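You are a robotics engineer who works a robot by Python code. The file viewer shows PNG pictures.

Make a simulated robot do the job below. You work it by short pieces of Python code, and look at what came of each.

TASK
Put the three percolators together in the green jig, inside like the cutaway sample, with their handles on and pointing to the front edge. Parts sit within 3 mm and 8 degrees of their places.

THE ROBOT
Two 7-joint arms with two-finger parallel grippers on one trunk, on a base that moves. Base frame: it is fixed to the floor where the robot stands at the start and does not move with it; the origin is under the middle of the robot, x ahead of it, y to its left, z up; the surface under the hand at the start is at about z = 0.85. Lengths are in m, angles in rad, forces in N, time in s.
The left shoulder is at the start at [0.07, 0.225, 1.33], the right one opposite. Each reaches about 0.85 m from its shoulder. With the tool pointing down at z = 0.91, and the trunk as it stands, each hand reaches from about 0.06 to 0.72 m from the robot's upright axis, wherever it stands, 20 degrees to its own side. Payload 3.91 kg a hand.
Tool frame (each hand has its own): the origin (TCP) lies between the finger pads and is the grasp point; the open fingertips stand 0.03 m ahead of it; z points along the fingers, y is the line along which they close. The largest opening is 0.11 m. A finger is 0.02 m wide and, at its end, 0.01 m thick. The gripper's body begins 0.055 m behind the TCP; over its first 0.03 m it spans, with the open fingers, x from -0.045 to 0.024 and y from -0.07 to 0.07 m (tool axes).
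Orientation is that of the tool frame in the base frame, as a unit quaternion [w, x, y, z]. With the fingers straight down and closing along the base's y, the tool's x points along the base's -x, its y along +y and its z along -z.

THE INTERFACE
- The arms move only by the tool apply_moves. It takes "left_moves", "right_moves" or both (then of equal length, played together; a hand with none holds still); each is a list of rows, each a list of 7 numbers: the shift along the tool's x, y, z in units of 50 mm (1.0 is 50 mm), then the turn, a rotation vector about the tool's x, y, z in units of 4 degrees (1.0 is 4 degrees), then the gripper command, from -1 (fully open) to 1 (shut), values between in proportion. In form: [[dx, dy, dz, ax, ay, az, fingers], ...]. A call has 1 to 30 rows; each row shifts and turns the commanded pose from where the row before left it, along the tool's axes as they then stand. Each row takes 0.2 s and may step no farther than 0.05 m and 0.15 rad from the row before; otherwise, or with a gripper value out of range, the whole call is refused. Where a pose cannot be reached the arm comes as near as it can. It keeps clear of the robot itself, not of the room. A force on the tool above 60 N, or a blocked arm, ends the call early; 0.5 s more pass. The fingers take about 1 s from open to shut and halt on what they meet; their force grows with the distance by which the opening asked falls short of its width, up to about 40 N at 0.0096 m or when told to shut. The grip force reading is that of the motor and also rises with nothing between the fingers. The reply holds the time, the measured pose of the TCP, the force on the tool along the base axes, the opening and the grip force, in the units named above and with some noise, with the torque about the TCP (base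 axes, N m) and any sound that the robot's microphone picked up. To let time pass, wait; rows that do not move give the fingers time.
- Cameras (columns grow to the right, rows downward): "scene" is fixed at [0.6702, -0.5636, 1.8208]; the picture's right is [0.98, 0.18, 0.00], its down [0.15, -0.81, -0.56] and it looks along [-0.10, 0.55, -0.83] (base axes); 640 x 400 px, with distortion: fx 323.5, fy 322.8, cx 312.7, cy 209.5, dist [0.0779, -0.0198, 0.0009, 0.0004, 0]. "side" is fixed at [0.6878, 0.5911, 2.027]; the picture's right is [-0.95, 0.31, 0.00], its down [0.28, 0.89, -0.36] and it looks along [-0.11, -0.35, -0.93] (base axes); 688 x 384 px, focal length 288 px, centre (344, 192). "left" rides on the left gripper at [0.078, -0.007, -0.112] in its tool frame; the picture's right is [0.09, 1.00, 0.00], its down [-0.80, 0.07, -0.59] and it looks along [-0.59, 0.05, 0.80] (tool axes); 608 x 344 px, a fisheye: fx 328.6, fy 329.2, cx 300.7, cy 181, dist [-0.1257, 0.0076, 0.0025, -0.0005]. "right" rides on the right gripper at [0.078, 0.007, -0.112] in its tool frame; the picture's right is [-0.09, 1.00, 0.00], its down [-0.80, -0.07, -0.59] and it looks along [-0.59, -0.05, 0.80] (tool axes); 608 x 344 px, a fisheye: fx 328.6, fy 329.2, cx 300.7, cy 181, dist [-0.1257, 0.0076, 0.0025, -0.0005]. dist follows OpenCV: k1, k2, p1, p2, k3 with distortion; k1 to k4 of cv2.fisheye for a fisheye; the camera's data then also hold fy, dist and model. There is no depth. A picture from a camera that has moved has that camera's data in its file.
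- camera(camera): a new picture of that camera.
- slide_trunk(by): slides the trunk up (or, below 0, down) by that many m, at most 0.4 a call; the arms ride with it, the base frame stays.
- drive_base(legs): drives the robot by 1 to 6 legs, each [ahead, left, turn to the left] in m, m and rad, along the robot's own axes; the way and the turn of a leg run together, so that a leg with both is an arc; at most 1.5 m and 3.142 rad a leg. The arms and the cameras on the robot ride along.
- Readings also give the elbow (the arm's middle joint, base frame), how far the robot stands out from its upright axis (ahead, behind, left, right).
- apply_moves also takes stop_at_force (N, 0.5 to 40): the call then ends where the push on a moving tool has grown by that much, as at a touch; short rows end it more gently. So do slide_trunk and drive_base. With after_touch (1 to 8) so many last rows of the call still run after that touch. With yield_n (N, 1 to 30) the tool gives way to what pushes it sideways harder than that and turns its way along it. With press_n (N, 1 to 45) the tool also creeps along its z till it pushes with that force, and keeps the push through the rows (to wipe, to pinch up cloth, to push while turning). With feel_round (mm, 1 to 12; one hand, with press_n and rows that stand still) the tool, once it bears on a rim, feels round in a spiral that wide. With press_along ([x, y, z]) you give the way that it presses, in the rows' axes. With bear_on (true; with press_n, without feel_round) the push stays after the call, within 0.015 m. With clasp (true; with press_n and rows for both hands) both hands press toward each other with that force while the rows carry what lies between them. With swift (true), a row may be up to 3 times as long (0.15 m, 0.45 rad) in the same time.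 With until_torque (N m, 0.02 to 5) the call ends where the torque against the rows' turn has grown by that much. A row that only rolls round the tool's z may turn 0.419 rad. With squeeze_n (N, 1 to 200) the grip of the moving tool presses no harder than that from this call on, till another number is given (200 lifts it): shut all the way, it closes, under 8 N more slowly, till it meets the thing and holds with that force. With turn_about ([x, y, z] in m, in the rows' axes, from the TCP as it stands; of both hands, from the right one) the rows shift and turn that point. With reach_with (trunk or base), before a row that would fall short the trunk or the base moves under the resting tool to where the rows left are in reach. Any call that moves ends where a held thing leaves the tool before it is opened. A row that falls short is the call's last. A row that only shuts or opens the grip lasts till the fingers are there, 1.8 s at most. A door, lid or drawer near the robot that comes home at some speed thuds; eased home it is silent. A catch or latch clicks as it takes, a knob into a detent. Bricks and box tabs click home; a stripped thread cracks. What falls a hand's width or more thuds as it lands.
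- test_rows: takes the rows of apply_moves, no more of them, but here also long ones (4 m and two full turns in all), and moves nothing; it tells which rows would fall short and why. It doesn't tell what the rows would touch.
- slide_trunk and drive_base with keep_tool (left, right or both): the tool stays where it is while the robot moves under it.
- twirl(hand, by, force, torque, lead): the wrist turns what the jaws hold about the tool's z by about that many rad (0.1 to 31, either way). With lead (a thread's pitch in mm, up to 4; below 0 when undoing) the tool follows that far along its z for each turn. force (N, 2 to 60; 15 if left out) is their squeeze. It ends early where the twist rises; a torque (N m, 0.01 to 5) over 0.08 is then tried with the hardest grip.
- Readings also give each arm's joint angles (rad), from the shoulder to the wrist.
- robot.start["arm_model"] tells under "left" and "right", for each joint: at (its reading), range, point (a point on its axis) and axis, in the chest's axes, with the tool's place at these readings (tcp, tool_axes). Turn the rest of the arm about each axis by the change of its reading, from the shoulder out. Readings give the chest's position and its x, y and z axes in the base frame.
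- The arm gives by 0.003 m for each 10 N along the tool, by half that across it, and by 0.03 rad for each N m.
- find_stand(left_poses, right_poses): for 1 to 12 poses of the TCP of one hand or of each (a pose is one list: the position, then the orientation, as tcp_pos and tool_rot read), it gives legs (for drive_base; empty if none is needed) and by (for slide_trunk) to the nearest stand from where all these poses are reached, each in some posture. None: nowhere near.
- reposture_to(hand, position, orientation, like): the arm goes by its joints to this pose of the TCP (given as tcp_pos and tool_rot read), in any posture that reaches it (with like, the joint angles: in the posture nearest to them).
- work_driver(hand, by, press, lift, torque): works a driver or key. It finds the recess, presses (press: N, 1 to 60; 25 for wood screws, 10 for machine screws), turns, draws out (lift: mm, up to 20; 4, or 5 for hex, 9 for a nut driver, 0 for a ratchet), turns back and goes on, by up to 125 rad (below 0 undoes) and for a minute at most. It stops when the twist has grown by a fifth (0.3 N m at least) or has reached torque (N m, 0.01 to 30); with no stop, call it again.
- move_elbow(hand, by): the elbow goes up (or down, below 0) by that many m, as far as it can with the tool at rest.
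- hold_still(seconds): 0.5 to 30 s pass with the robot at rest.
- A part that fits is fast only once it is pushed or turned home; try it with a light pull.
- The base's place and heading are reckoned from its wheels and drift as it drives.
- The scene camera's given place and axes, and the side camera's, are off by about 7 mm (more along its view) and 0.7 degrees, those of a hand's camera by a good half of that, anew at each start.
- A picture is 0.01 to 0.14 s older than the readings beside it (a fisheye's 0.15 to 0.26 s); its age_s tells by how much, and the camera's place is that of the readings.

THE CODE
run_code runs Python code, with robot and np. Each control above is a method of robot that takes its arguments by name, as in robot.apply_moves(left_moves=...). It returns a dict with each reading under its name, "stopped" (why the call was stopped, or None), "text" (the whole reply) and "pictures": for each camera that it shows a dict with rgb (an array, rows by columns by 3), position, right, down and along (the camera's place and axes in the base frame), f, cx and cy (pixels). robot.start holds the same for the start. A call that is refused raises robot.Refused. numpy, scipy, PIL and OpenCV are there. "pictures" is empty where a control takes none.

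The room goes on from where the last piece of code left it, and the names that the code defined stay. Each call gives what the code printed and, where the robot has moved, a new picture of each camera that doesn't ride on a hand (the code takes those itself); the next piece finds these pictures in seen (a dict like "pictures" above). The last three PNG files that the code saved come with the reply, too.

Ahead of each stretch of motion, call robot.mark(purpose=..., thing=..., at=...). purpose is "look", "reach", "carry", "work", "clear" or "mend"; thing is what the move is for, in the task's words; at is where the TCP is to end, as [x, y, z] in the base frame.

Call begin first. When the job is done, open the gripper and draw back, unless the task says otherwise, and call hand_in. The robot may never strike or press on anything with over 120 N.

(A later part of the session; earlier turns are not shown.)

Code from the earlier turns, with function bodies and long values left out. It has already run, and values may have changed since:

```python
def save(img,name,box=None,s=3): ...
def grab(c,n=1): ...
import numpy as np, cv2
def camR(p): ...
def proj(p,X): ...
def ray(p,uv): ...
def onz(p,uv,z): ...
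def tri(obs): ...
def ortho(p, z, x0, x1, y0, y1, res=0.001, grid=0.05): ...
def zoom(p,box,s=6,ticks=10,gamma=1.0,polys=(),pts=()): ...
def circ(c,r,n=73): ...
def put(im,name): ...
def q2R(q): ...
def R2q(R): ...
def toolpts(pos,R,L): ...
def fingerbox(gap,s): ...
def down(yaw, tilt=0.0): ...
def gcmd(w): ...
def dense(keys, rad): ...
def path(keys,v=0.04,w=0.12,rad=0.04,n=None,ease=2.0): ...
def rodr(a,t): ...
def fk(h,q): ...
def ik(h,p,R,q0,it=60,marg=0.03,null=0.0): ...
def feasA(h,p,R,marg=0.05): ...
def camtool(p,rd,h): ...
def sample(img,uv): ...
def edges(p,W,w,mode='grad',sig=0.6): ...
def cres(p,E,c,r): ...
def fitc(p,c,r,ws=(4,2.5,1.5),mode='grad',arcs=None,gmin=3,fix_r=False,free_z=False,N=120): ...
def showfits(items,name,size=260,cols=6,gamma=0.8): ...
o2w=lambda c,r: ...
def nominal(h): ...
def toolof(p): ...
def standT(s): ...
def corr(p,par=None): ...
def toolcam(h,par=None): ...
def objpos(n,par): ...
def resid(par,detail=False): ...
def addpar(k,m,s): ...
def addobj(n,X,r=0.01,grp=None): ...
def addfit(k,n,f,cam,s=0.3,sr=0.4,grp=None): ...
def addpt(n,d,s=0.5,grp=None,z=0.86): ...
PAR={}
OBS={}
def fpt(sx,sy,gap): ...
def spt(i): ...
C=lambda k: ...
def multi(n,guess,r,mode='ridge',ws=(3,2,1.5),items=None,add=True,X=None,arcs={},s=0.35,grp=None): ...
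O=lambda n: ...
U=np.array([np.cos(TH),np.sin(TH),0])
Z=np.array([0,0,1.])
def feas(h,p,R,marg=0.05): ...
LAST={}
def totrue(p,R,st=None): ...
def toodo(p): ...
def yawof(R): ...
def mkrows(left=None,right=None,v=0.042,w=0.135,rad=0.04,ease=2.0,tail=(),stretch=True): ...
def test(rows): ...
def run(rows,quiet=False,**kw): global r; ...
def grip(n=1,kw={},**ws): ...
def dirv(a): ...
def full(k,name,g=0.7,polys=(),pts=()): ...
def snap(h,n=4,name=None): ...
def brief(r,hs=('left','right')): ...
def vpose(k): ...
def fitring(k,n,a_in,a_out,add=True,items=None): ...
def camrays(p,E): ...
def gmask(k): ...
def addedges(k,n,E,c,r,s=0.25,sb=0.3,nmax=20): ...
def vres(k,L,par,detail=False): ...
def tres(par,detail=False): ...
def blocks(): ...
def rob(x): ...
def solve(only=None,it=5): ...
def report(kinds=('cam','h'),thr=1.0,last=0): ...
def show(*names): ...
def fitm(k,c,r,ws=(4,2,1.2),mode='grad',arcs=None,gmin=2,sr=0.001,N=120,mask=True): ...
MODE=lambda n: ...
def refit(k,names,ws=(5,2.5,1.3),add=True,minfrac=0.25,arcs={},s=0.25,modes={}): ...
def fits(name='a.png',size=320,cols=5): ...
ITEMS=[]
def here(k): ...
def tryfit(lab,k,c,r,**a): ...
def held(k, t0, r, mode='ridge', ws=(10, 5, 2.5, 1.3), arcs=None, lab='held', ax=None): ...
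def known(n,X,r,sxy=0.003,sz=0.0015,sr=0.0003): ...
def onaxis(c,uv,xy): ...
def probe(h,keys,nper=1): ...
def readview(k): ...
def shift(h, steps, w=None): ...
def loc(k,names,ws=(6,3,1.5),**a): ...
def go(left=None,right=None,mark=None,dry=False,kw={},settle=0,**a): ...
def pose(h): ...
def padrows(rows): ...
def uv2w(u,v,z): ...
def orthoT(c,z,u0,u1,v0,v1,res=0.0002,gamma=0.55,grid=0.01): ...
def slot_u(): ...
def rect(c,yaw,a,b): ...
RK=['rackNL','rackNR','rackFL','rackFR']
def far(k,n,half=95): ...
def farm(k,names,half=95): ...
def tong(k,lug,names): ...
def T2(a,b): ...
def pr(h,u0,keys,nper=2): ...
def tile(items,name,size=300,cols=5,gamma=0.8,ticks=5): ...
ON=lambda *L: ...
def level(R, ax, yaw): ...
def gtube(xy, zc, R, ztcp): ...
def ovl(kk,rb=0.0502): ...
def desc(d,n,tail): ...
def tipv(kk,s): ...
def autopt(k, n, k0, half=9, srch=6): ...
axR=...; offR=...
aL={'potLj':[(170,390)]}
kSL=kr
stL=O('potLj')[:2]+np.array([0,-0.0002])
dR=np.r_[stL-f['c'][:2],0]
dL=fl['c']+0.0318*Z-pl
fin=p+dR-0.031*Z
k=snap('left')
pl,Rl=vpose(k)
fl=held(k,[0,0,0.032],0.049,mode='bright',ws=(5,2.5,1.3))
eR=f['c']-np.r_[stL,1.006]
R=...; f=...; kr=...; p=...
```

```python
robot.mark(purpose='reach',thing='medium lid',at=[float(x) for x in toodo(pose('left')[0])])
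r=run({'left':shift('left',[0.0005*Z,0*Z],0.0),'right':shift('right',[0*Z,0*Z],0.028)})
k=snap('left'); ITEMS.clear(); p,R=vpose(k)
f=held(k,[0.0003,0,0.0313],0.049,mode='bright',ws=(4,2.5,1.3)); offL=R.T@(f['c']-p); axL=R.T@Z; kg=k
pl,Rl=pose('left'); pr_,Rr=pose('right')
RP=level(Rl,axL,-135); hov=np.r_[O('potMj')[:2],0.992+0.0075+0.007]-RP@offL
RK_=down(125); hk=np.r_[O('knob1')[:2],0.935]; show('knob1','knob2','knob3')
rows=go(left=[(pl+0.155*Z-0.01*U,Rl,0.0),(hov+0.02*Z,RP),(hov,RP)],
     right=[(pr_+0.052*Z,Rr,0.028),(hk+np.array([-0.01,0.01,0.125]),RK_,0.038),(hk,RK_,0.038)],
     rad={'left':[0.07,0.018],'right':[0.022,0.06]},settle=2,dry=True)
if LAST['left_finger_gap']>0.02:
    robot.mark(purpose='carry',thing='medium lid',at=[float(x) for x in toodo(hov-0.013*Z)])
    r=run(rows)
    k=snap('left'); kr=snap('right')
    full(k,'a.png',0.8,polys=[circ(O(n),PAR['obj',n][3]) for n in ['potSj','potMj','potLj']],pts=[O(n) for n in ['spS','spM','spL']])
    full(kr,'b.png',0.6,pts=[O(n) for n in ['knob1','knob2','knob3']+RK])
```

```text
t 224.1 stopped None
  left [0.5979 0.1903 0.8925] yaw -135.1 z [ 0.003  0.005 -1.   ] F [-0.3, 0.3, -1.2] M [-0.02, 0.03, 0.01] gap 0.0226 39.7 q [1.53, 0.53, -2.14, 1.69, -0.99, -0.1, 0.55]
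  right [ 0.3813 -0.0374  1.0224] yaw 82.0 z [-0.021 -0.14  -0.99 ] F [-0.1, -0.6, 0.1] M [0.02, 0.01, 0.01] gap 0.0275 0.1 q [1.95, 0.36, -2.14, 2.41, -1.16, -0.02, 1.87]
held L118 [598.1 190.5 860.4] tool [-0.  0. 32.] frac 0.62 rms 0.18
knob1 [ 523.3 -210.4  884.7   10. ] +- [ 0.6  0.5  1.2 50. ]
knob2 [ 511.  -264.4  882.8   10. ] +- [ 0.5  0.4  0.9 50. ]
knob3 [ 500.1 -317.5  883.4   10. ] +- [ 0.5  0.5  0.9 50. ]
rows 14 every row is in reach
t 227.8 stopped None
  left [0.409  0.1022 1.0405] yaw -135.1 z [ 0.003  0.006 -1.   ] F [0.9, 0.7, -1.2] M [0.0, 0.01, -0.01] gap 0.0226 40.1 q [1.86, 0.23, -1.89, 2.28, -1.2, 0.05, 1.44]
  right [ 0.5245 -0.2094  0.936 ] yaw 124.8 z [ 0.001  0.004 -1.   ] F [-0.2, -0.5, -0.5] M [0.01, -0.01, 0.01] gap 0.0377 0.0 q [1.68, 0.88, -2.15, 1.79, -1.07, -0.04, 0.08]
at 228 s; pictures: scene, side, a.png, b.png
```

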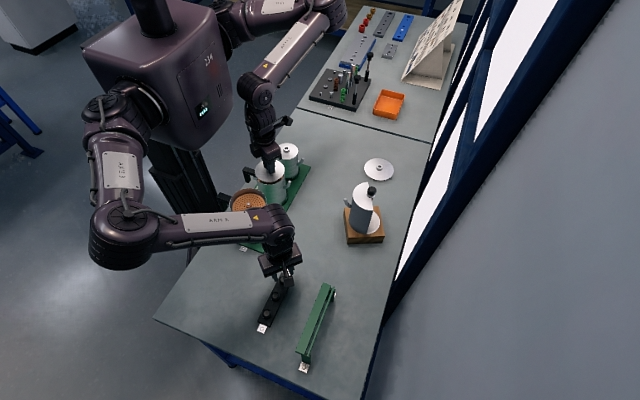

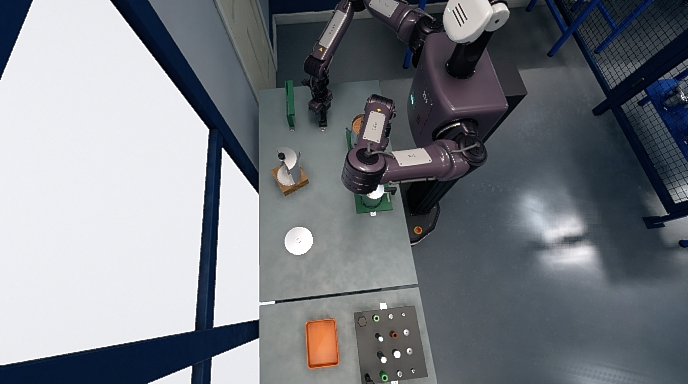

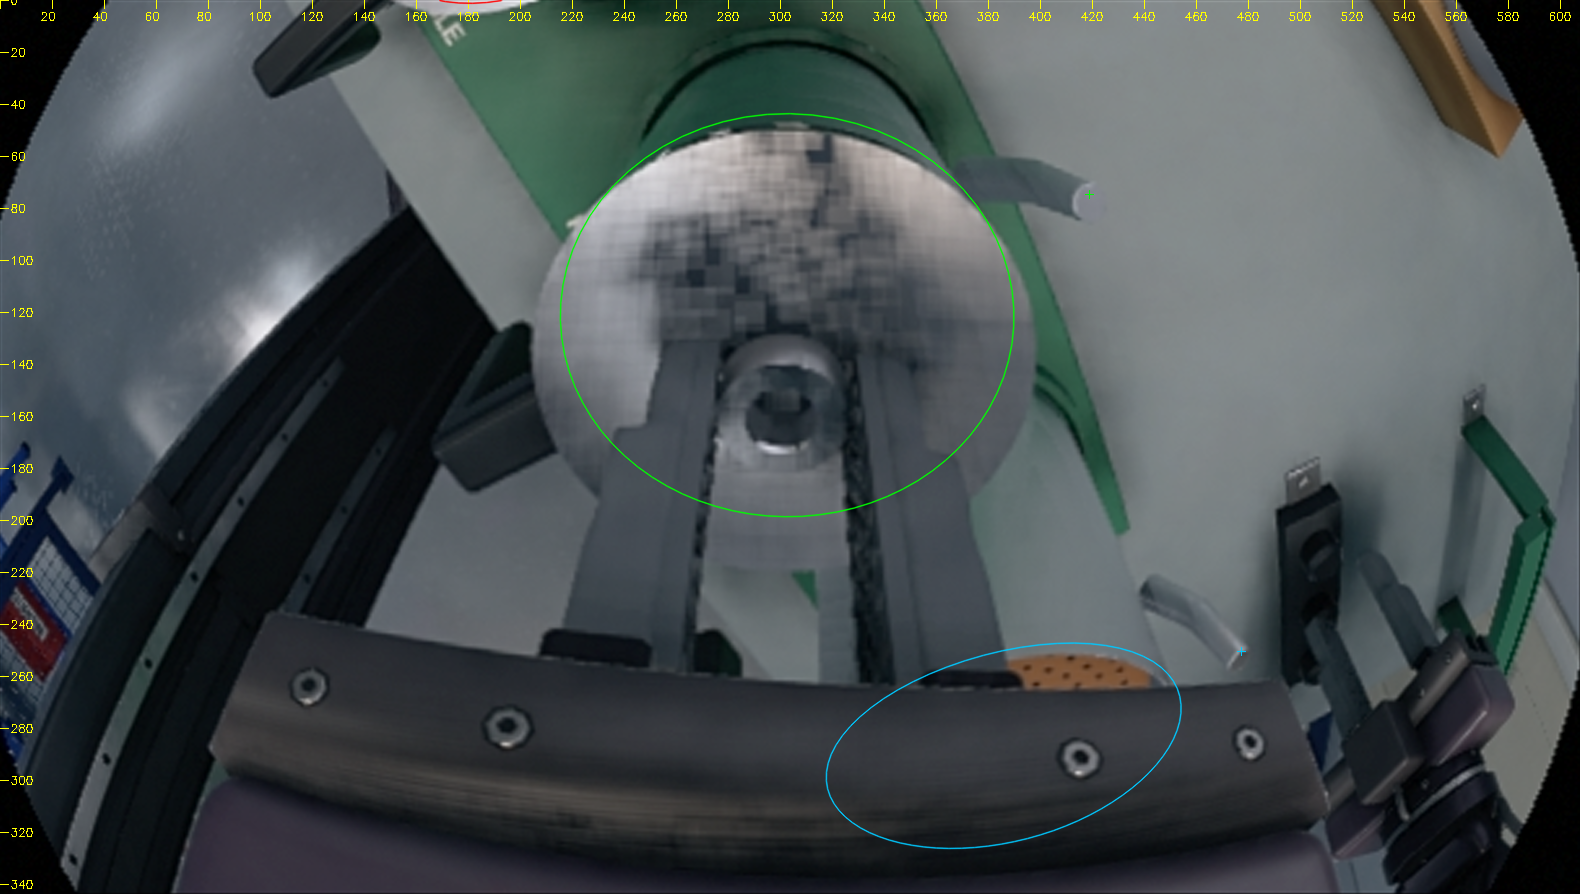

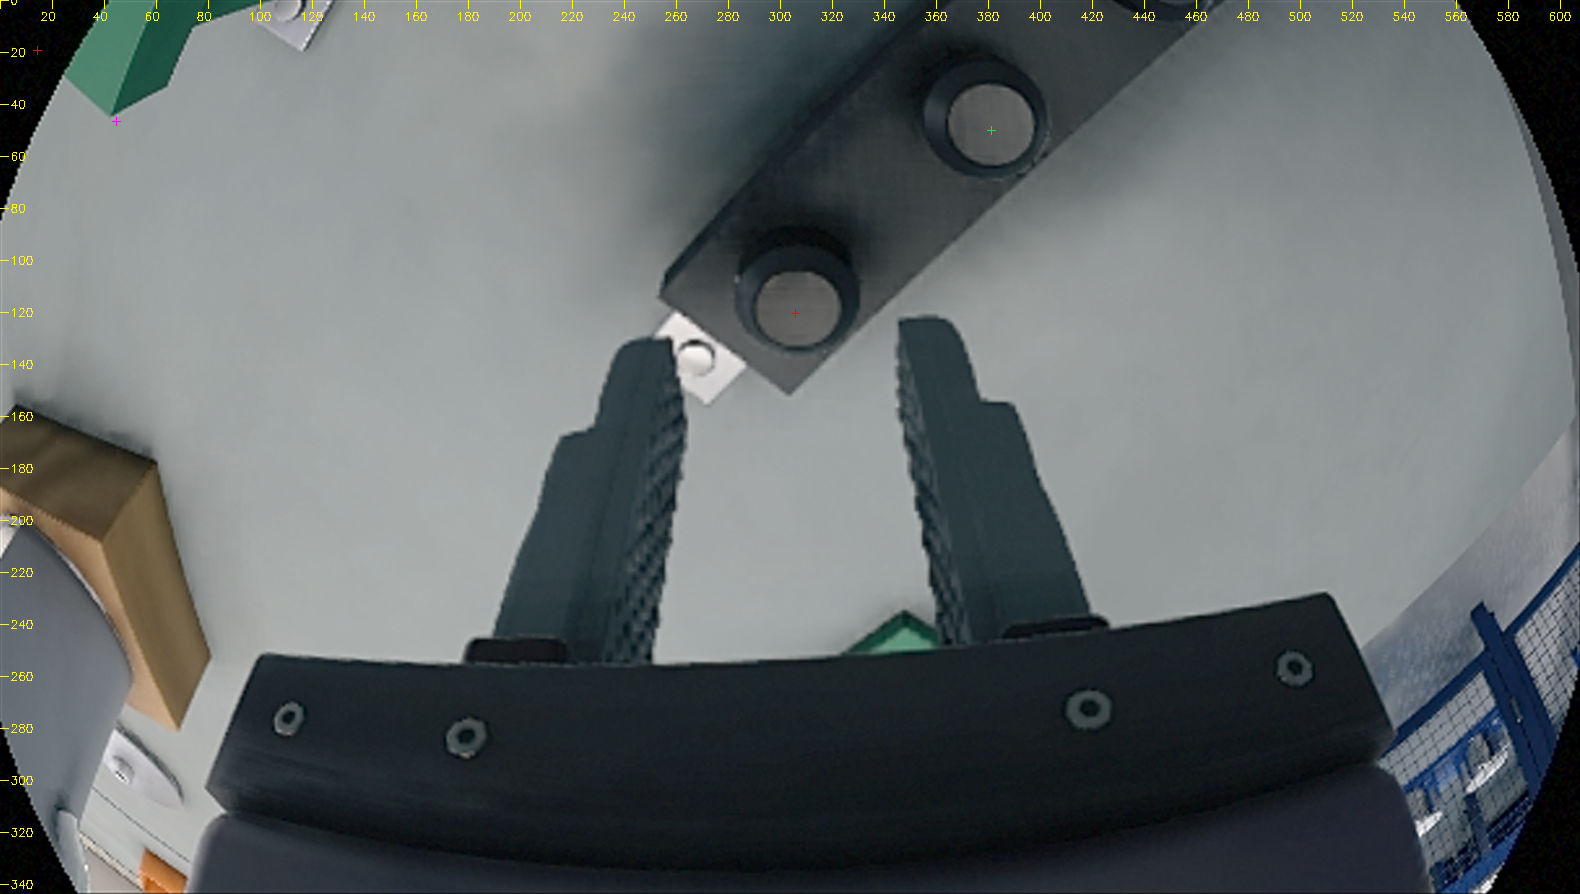

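```python
tile([(k,(419,77),12),(k,(476,252),10),(k,(431,203),8),(k,(302,50),30),(kr,(43,44),8),(kr,(348,234),8)],'a.png',size=266,cols=6,gamma=0.9)
put(zoom(C(kr),(245,10,420,160),7,10,0.5),'b.png')
print(proj(C(k),O('jigBR')))
```

```text
[434.23376318 200.9648728 ]
at 228 s; pictures: a.png, b.png
```

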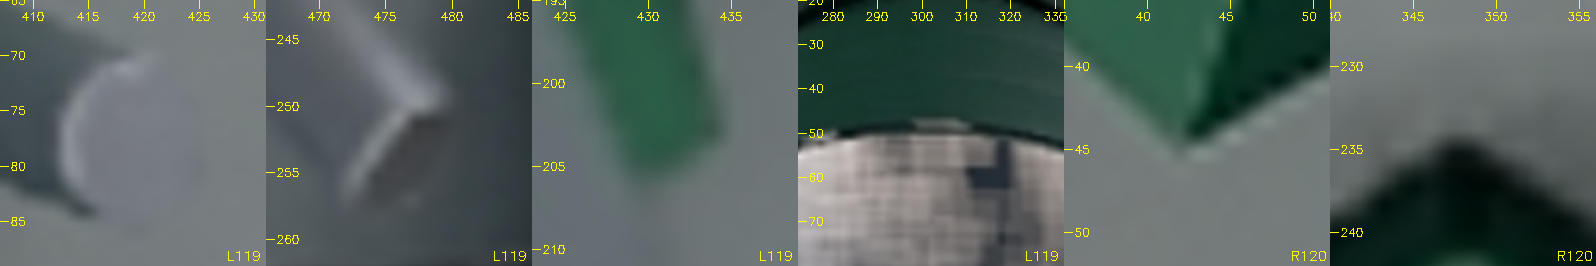

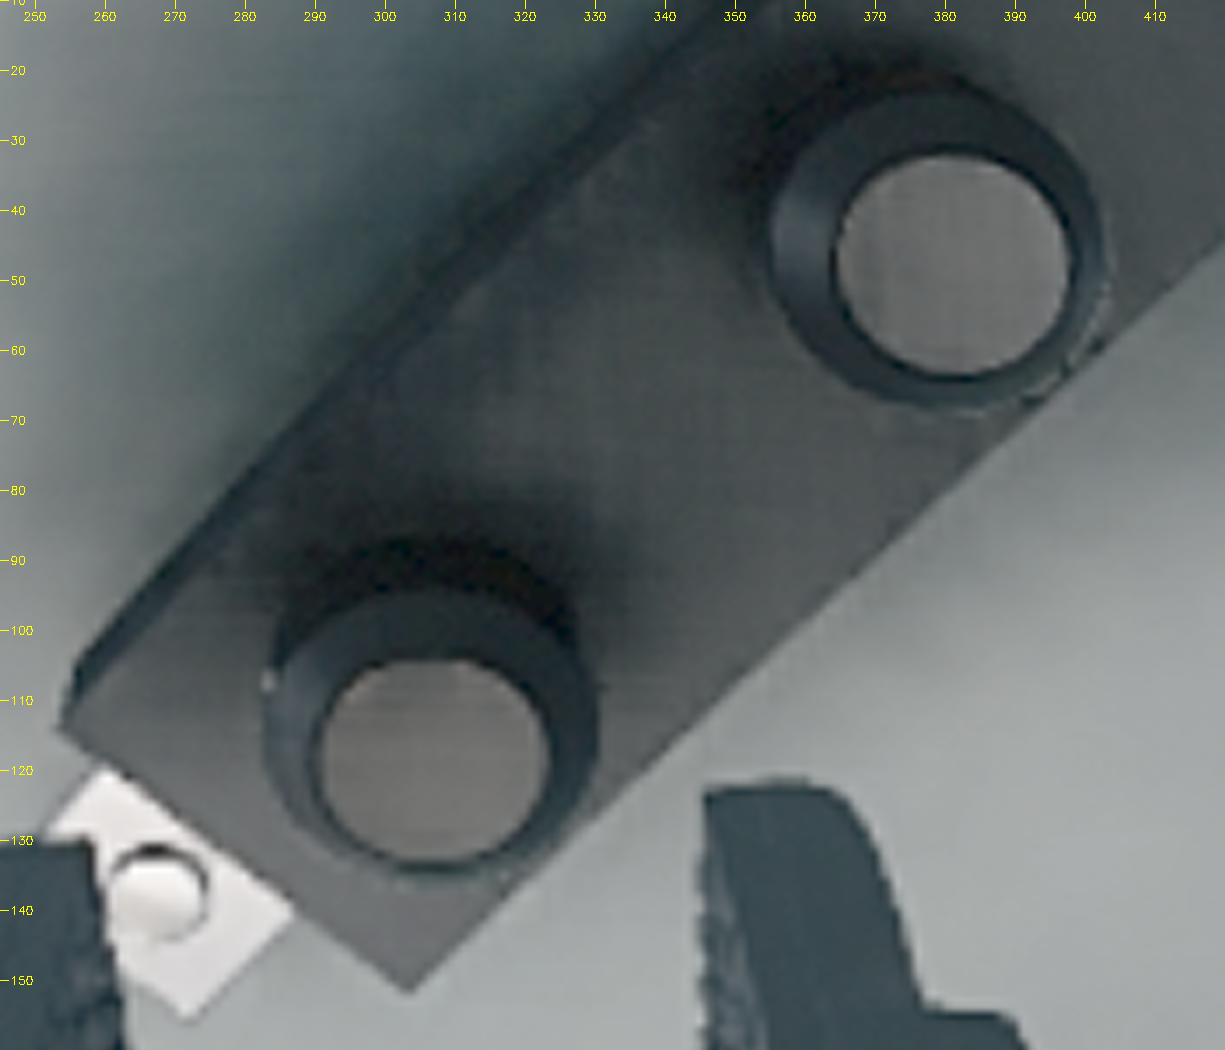

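```python
ITEMS.clear()
addpt('spM',{k:(418.9,77.8)},0.5); addpt('spL',{k:(476.2,254.0)},0.6); addpt('jigBR',{k:(432.0,205.0)},2.0)
solve(only=ON(('view',k)))
p,R=loc(k,['potMj','potLj'],arcs={'potMj':[(15,75)]},minfrac=0.05,ws=(2.5,1.3))
print([l for l in vres(k,[(n,o) for (kk,n),o in OBS.items() if kk==k],PAR,True)])
f=held(k,offL,0.049,mode='grad',ws=(2,1.3))
eL=p+R@offL-O('potMj'); print('lid - pot',(f['c']-O('potMj'))*1000,eL*1000,R@axL)
put(zoom(C(k),(250,30,350,80),12,10,0.8,polys=[circ(O('potMj'),0.0477),circ(p+R@offL,0.049)]),'b.png')
addpt('knob1',{kr:(307.2,118.5)},0.3); addpt('knob2',{kr:(381.2,47.8)},0.3); addpt('rackNL',{kr:(42.0,45.3)},0.5)
tile([('R70',(208,172),16),('R70',(326,164),16),('R59',(175,197),14),('R59',(281,191),14),('R94',(174,250),20),('R94',(328,248),22),('R70',(192,180),8),('R70',(184,147),8)],'c.png',size=400,cols=4,gamma=0.55)
fits('a.png')
```

```text
chi2 10.3 n 6 par 6
   L119 potMj [0.4105 0.103  0.9922] d [0.4 0.3] r 0.0477 0.32 0.12
   potLj none
chi2 21.1 n 20 par 6
  view L119 [ 0.9  0.3 -1.6 -1.2  0.5 -1.8]
[('L119', 'spM', array([-0.12, -0.59])), ('L119', 'spL', array([ 0.38, -0.8 ])), ('L119', 'jigBR', array([ 1.81, -2.09])), ('L119', 'potMj', array([0.4 , 0.55]))]
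held L119 [ 410.1  102.7 1006.9] tool [-0.1  0.  32. ] frac 0.64 rms 0.22
lid - pot [ 0.04786883  0.05341056 14.69751762] [ 0.09593536  0.07631603 14.66190293] [-0.00063097 -0.00240674  0.9999969 ]
at 228 s; pictures: b.png, c.png, a.png
```

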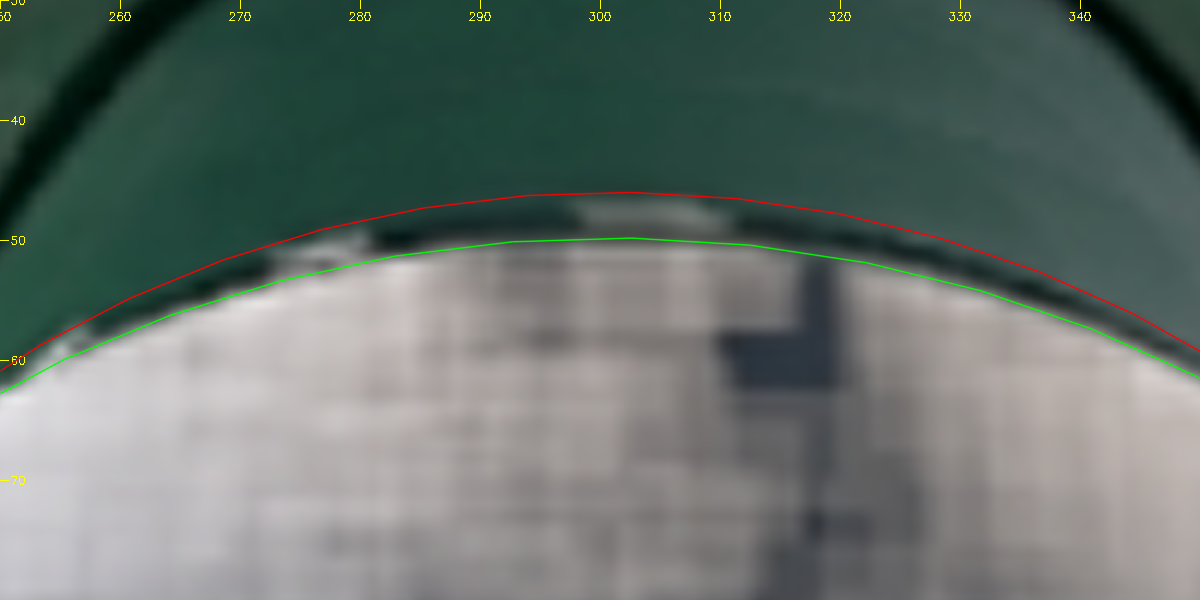

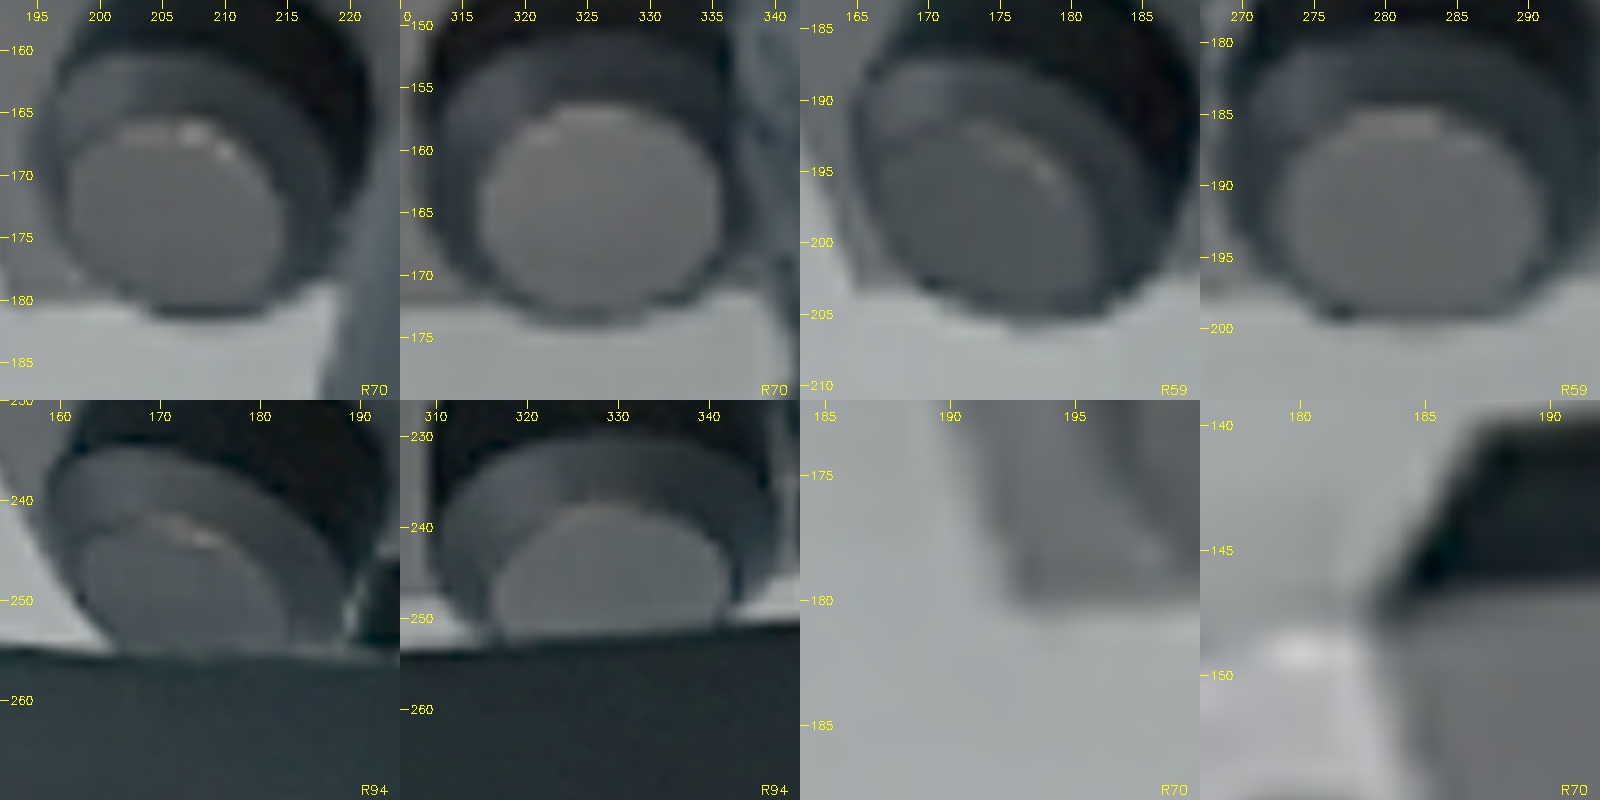

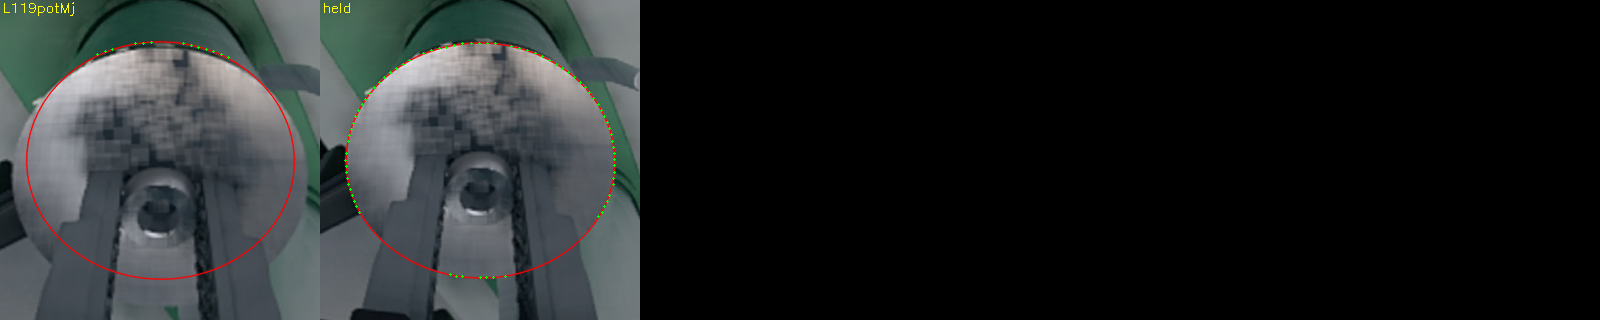

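```python
addpt('knob1',{'R70':(206.0,173.0),'R59':(173.8,198.2)},0.4); addpt('knob3',{'R70':(326.0,164.5),'R59':(281.8,191.9)},0.4)
addpt('holA',{'R70':(192.3,180.3),kr:(303.3,151.8)},0.5); addpt('holB',{'R70':(182.8,147.8),kr:(253.2,114.0)},0.5)
solve(only=ON(('view',kr),('view','R70'),('view','R59'),*[('obj',n) for n in ['knob1','knob2','knob3','holA','holB']]))
show('knob1','knob2','knob3','holA','holB'); print(PAR['view',kr]*1000)
ITEMS.clear()
g=tryfit('top1',kr,O('knob1'),0.009,mode='bright',ws=(2,1.2),sr=0.002); rk=g['r']
g=tryfit('top2',kr,O('knob2'),0.009,mode='bright',ws=(2,1.2),sr=0.002)
p2,R2=vpose(kr); X=O('knob1')
for z in (0.003,0.004,0.005): g=tryfit('sh',kr,X-z*Z,0.013,mode='grad',ws=(2,1.2),sr=0.002,gmin=1)
put(zoom(C(kr),(270,75,345,150),12,5,0.5,polys=[circ(X,rk),circ(X-0.004*Z,0.013),circ(np.r_[X[:2],O('holA')[2]],0.0125)]),'b.png')
```

```text
chi2 135.0 n 502 par 38
knob1 [ 522.7 -210.9  884.2   10. ] +- [ 0.4  0.4  0.7 50. ]
knob2 [ 511.2 -264.4  882.8   10. ] +- [ 0.3  0.2  0.6 50. ]
knob3 [ 499.9 -318.1  883.4   10. ] +- [ 0.3  0.2  0.5 50. ]
holA [ 508.8 -183.   867.2   10. ] +- [ 1.1  1.6  2.7 50. ]
holB [ 547.2 -191.7  868.2   10. ] +- [ 0.5  1.   1.9 50. ]
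[-0.62914296  0.91011183 -1.16829194 -0.54128884 -0.6956241   0.69327823]
top1 [ 522.7 -210.7  884.2] r 8.43 rms 0.22 frac 1.0 tool [ 1.4  2.4 50.7]
top2 [ 511.1 -264.5  882.8] r 8.49 rms 0.16 frac 1.0 tool [38.9 42.6 51.8]
sh [ 523.  -211.1  881.2] r 12.49 rms 0.33 frac 0.73 tool [ 1.8  2.4 53.7]
sh [ 522.7 -210.6  880.2] r 12.6 rms 0.34 frac 0.69 tool [ 1.3  2.4 54.7]
sh [ 522.5 -210.2  879.2] r 12.67 rms 0.34 frac 0.69 tool [ 0.8  2.3 55.7]
at 228 s; pictures: b.png
```

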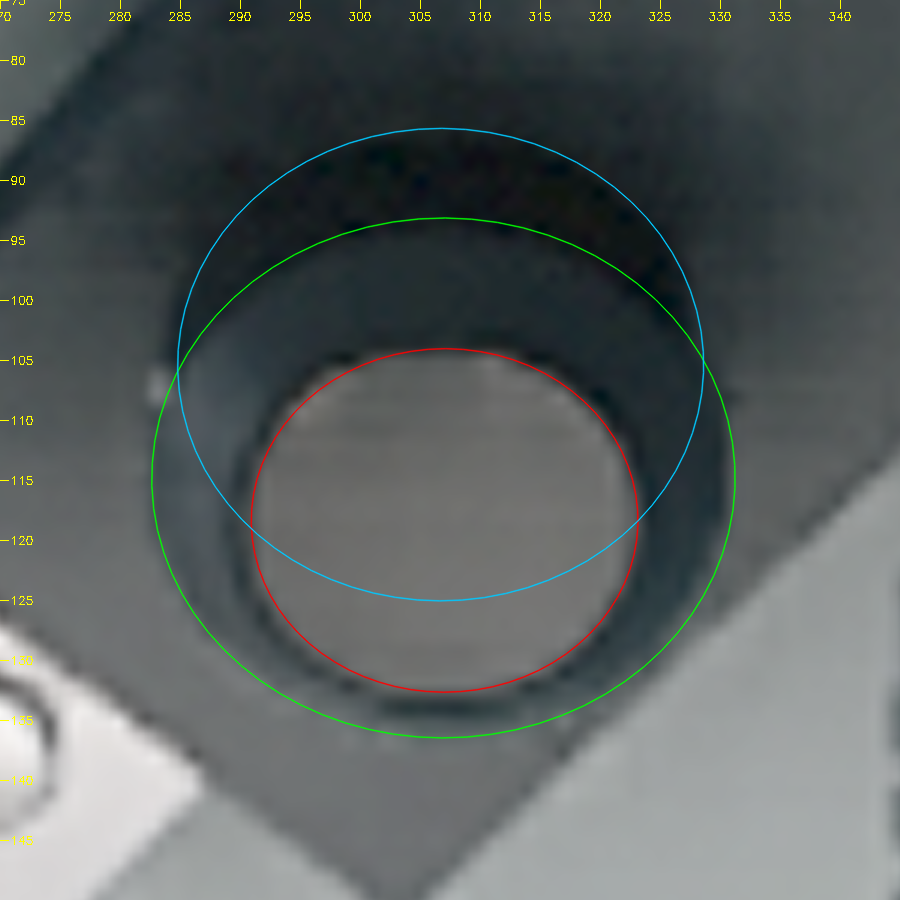

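```python
p2,R2=vpose(kr); dR=np.r_[O('knob1')[:2],0.8965]-p2; print(dR)
n=8; e=eL[:2]+0.0004
rowsR=shift('right',desc(dR,n,[0*Z]*4),0.036)
rowsL=shift('left',[np.r_[-e/2,-0.0015]]*2+[-0.0014*Z]*(n-2)+[-0.0015*Z]*4)
kM=k
r=run({'left':rowsL,'right':rowsR},stop_at_force=4)
k=snap('left'); kr=snap('right'); ITEMS.clear()
for n in ['spM','spL']: autopt(k,n,kM,half=9)
solve(only=ON(('view',k))); p,R=vpose(k)
eL=p+R@offL-O('potMj'); print('lid - pot',eL*1000,R@axL)
full(k,'a.png',0.8,polys=[circ(O(n),PAR['obj',n][3]) for n in ['potSj','potMj']],pts=[O(n) for n in ['spS','spM','spL']])
p2,R2=vpose(kr); f2=held(kr,R2.T@(O('knob1')-p2),0.00845,mode='bright',ws=(6,3,1.3))
full(kr,'b.png',0.6,polys=[circ(f2['c'],0.00845)])
```

```text
[-0.00120222 -0.00241586 -0.03835146]
t 230.6 stopped stopped in row 12 (left hand): the force on the tool changed by as much as was asked; the commanded pose now lies on the row's line, as far along as the tool got
  left [0.4096 0.1006 1.0265] yaw -135.0 z [ 0.002  0.007 -1.   ] F [0.1, 0.5, -0.8] M [0.02, 0.02, 0.0] gap 0.0226 39.8 q [1.83, 0.21, -1.92, 2.26, -1.19, 0.01, 1.43]
  right [ 0.5237 -0.2119  0.8976] yaw 124.9 z [-0.001  0.006 -1.   ] F [-0.9, -0.4, -0.4] M [-0.03, 0.01, 0.0] gap 0.0359 0.2 q [1.59, 0.85, -2.17, 1.72, -0.98, -0.07, 0.04]
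  > stopped in row 12 (left hand): the force on the tool changed by as much as was asked; the commanded pose now lies on the row's line, as far along as the tool got
   spM [427.   84.1] q 0.97
   spL [481.5 264.8] q 0.66
chi2 3.8 n 2 par 6
lid - pot [-0.37999587 -0.50911512  1.60411528] [ 0.00077437 -0.00316244  0.9999947 ]
held R122 [ 529.1 -220.1  901.9] tool [ 9.8  0.3 -4.3] frac 0.29 rms 0.32
at 231 s; pictures: scene, side, a.png, b.png
```

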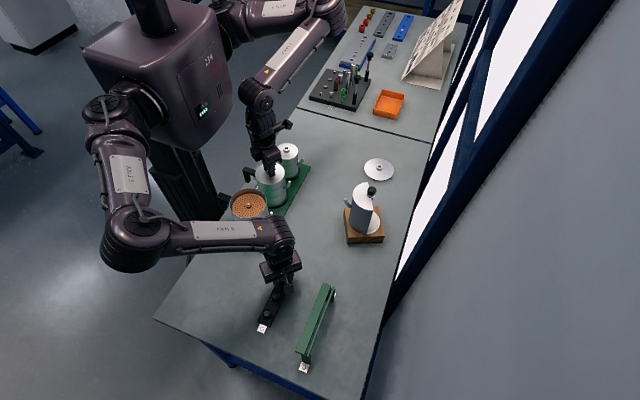

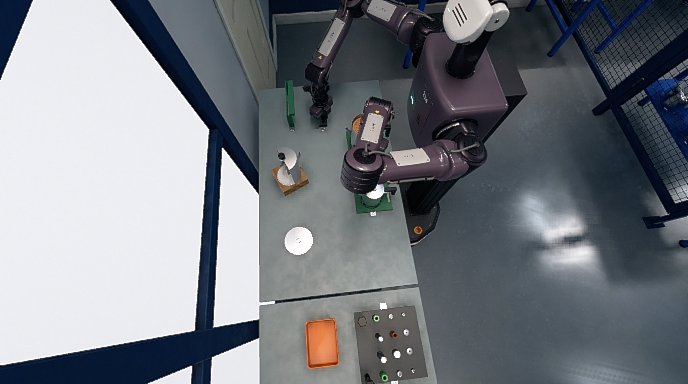

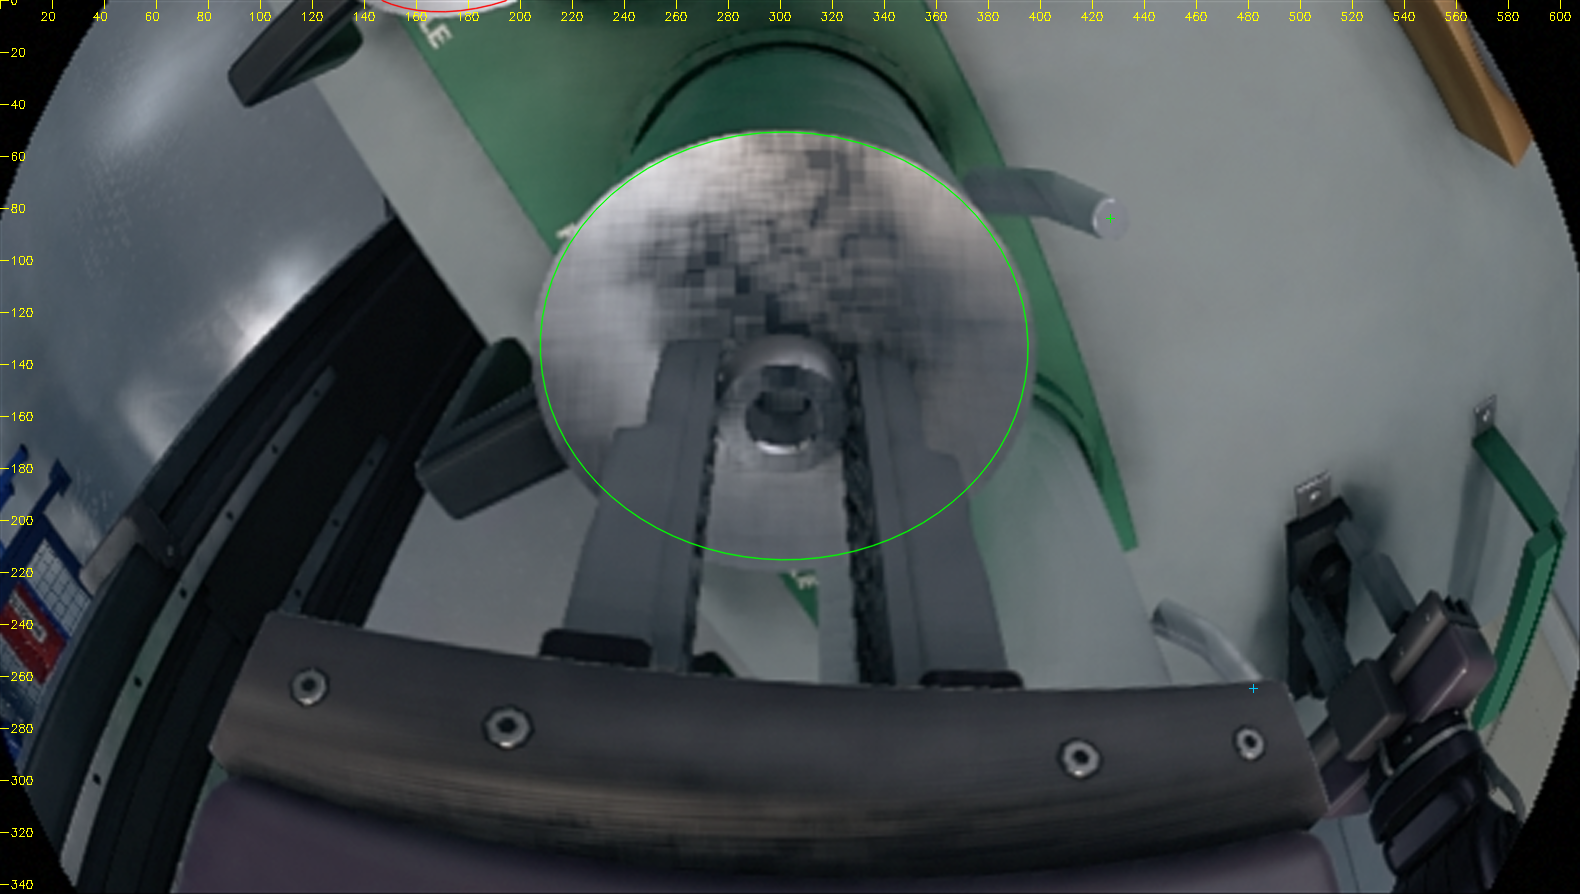

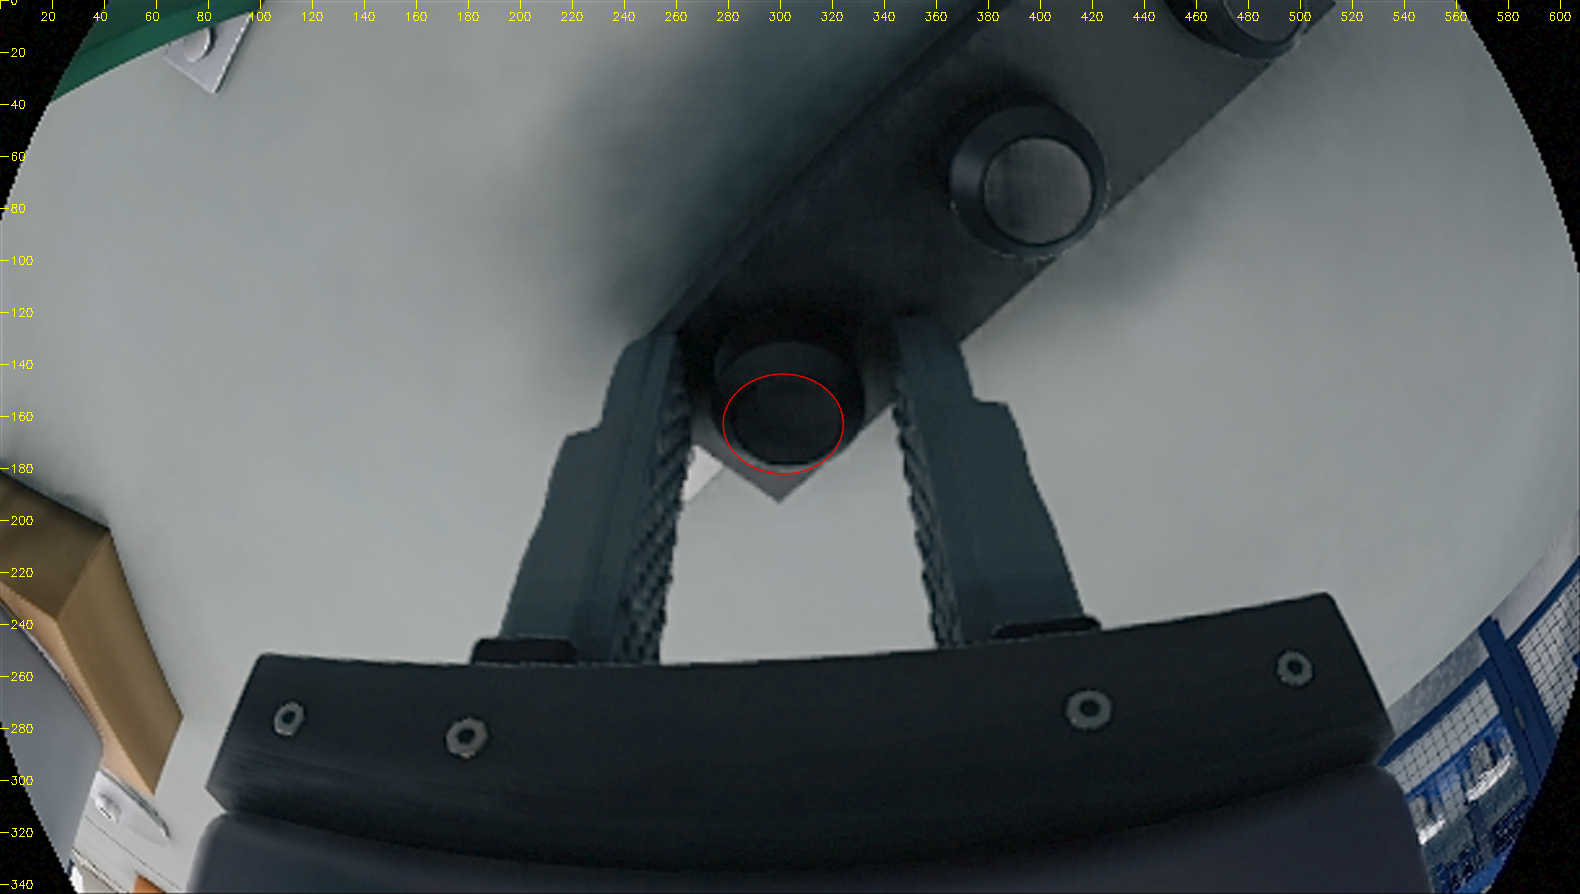

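```python
robot.mark(purpose='reach',thing='first knob',at=[float(x) for x in toodo(pose('right')[0])])
r=grip(left=0.035,right=0.0)
kr=snap('right'); k=snap('left'); kK=kr
tile([(kr,(399,73),32),(kr,(302,155),36),(kr,(300,190),8)],'a.png',size=500,cols=3,gamma=0.45)
```

```text
t 231.3 stopped None
  left [0.4105 0.1017 1.0253] yaw -135.1 z [ 0.001  0.009 -1.   ] F [-0.6, 0.1, -0.2] M [0.0, -0.02, 0.02] gap 0.0348 0.2 q [1.83, 0.22, -1.92, 2.26, -1.19, 0.01, 1.42]
  right [ 0.5234 -0.2122  0.8977] yaw 124.9 z [-0.002  0.006 -1.   ] F [-0.1, -0.1, -0.8] M [0.0, 0.0, 0.02] gap 0.0246 40.1 q [1.59, 0.85, -2.17, 1.72, -0.98, -0.07, 0.04]
at 231 s; pictures: scene, side, a.png
```

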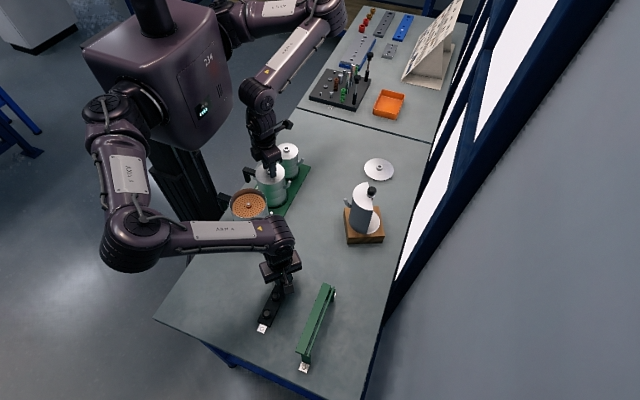

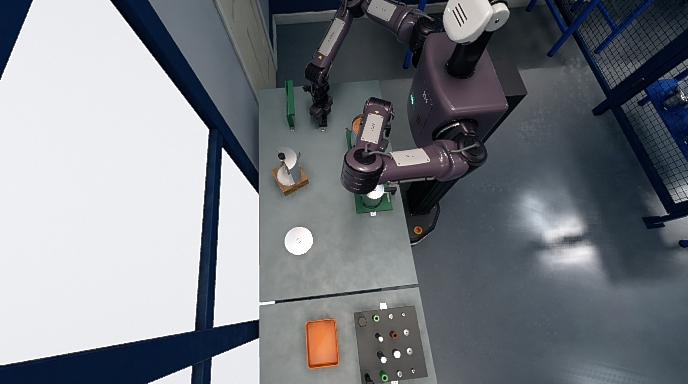

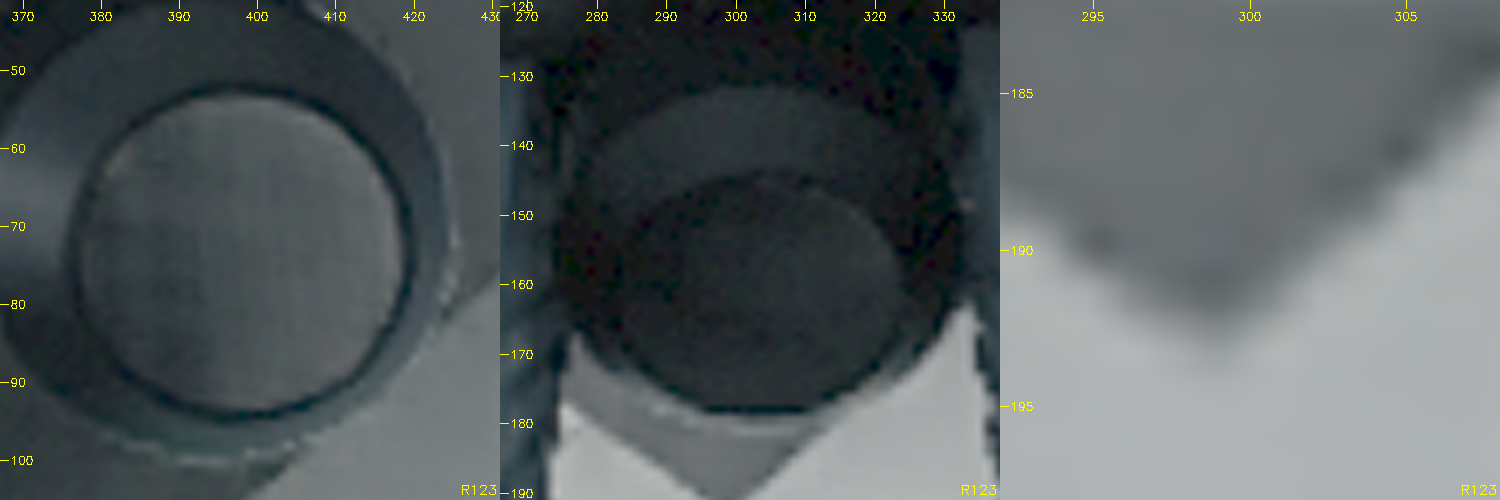

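```python
addpt('knob2',{kr:(398.0,73.3)},0.3); addpt('holA',{kr:(299.0,193.0)},0.6)
solve(only=ON(('view',kr)))
p2,R2=vpose(kr); X=onz(C(kr),np.array([303.2,161.2]),0.8832); offK=R2.T@(X-p2); axK=R2.T@Z
print(offK*1000,R2.T@(np.r_[O('knob1')[:2],0.8832]-p2)*1000,axK)
offKb=offK-0.0155*axK   # the knob's underside
pl,Rl=pose('left'); pr_,Rr=pose('right')
RP=level(Rr,axK,125); hubS=np.r_[O('potSj')[:2],0.9721+0.0017+0.0141]
hov=hubS+0.022*Z-RP@offKb
RL=down(-100); hl=np.r_[O('lidL')[:2],0.925]
rows=go(left=[(pl+0.04*Z+0.005*U,Rl,0.035),(hl+np.array([-0.02,-0.01,0.125]),RL),(hl,RL)],
     right=[(pr_+0.155*Z,Rr,0.0),(uv2w(0.46,0.16,1.075),RP),(hov+0.025*Z,RP),(hov,RP)],
     rad={'left':[0.02,0.07],'right':[0.09,0.08,0.022]},settle=2,dry=True)
print(np.round(np.array(rows['right'])[:5,:3]*50,1))
```

```text
chi2 5.2 n 4 par 6
[-0.94543017  0.21464677 13.77574043] [-0.16026244  0.36398971 13.77048426] [-0.0062993  -0.00207604 -0.999978  ]
rows 19 every row is in reach
[[ -0.1  -0.  -10. ]
 [ -0.2  -0.1 -29.9]
 [ -0.3  -0.1 -39.8]
 [ -7.7  -3.8 -38.6]
 [-24.1 -12.  -28.5]]
at 231 s; pictures: scene, side
```

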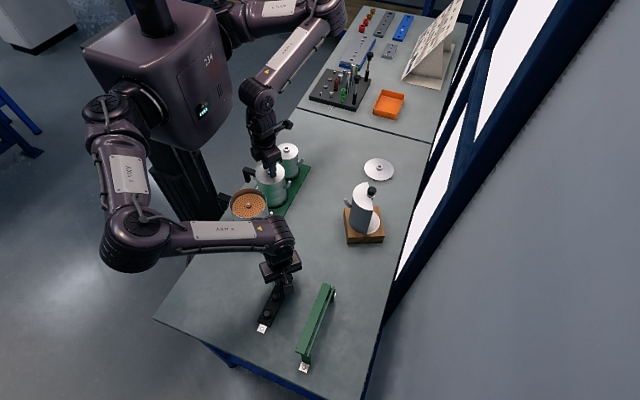

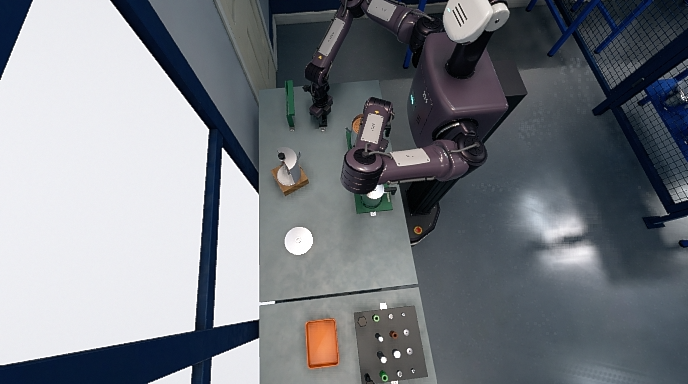

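```python
offK=np.array([-0.0006,0.0002,0.0138]); offKb=offK-0.0155*axK
r=go(left=[(pl+0.04*Z+0.005*U,Rl,0.035),(hl+np.array([-0.02,-0.01,0.125]),RL),(hl,RL)],
     right=[(pr_+0.155*Z,Rr,0.0),(uv2w(0.46,0.16,1.075),RP),(hov+0.025*Z,RP),(hov,RP)],
     rad={'left':[0.02,0.07],'right':[0.09,0.08,0.022]},settle=2,ease=3,stretch=False,mark=('carry','first knob','right'))
k=snap('left'); kr=snap('right')
full(k,'a.png',0.8,polys=[circ(O(n),PAR['obj',n][3]) for n in ['lidL']])
full(kr,'b.png',0.7,polys=[circ(O('potSj')+0.0017*Z,0.041),circ(O('potMj')+0.0017*Z,0.049)],pts=[O(n) for n in ['spS','spM','scrL','jigBL','jigFL']])
```

```text
rows 20 every row is in reach
t 236.2 stopped None
  left [0.7788 0.3117 0.9249] yaw -99.7 z [ 0.003 -0.002 -1.   ] F [0.1, 0.4, 0.7] M [0.03, 0.03, 0.01] gap 0.0348 0.2 q [1.58, 0.55, -2.15, 1.04, -1.06, 0.28, 0.6]
  right [0.4376 0.2286 1.0384] yaw 124.8 z [-0.002  0.005 -1.   ] F [-1.3, 0.2, 0.0] M [-0.01, -0.01, -0.02] gap 0.0246 39.8 q [1.85, -0.31, -1.82, 1.73, -1.19, 0.21, 1.24]
at 236 s; pictures: scene, side, a.png, b.png
```

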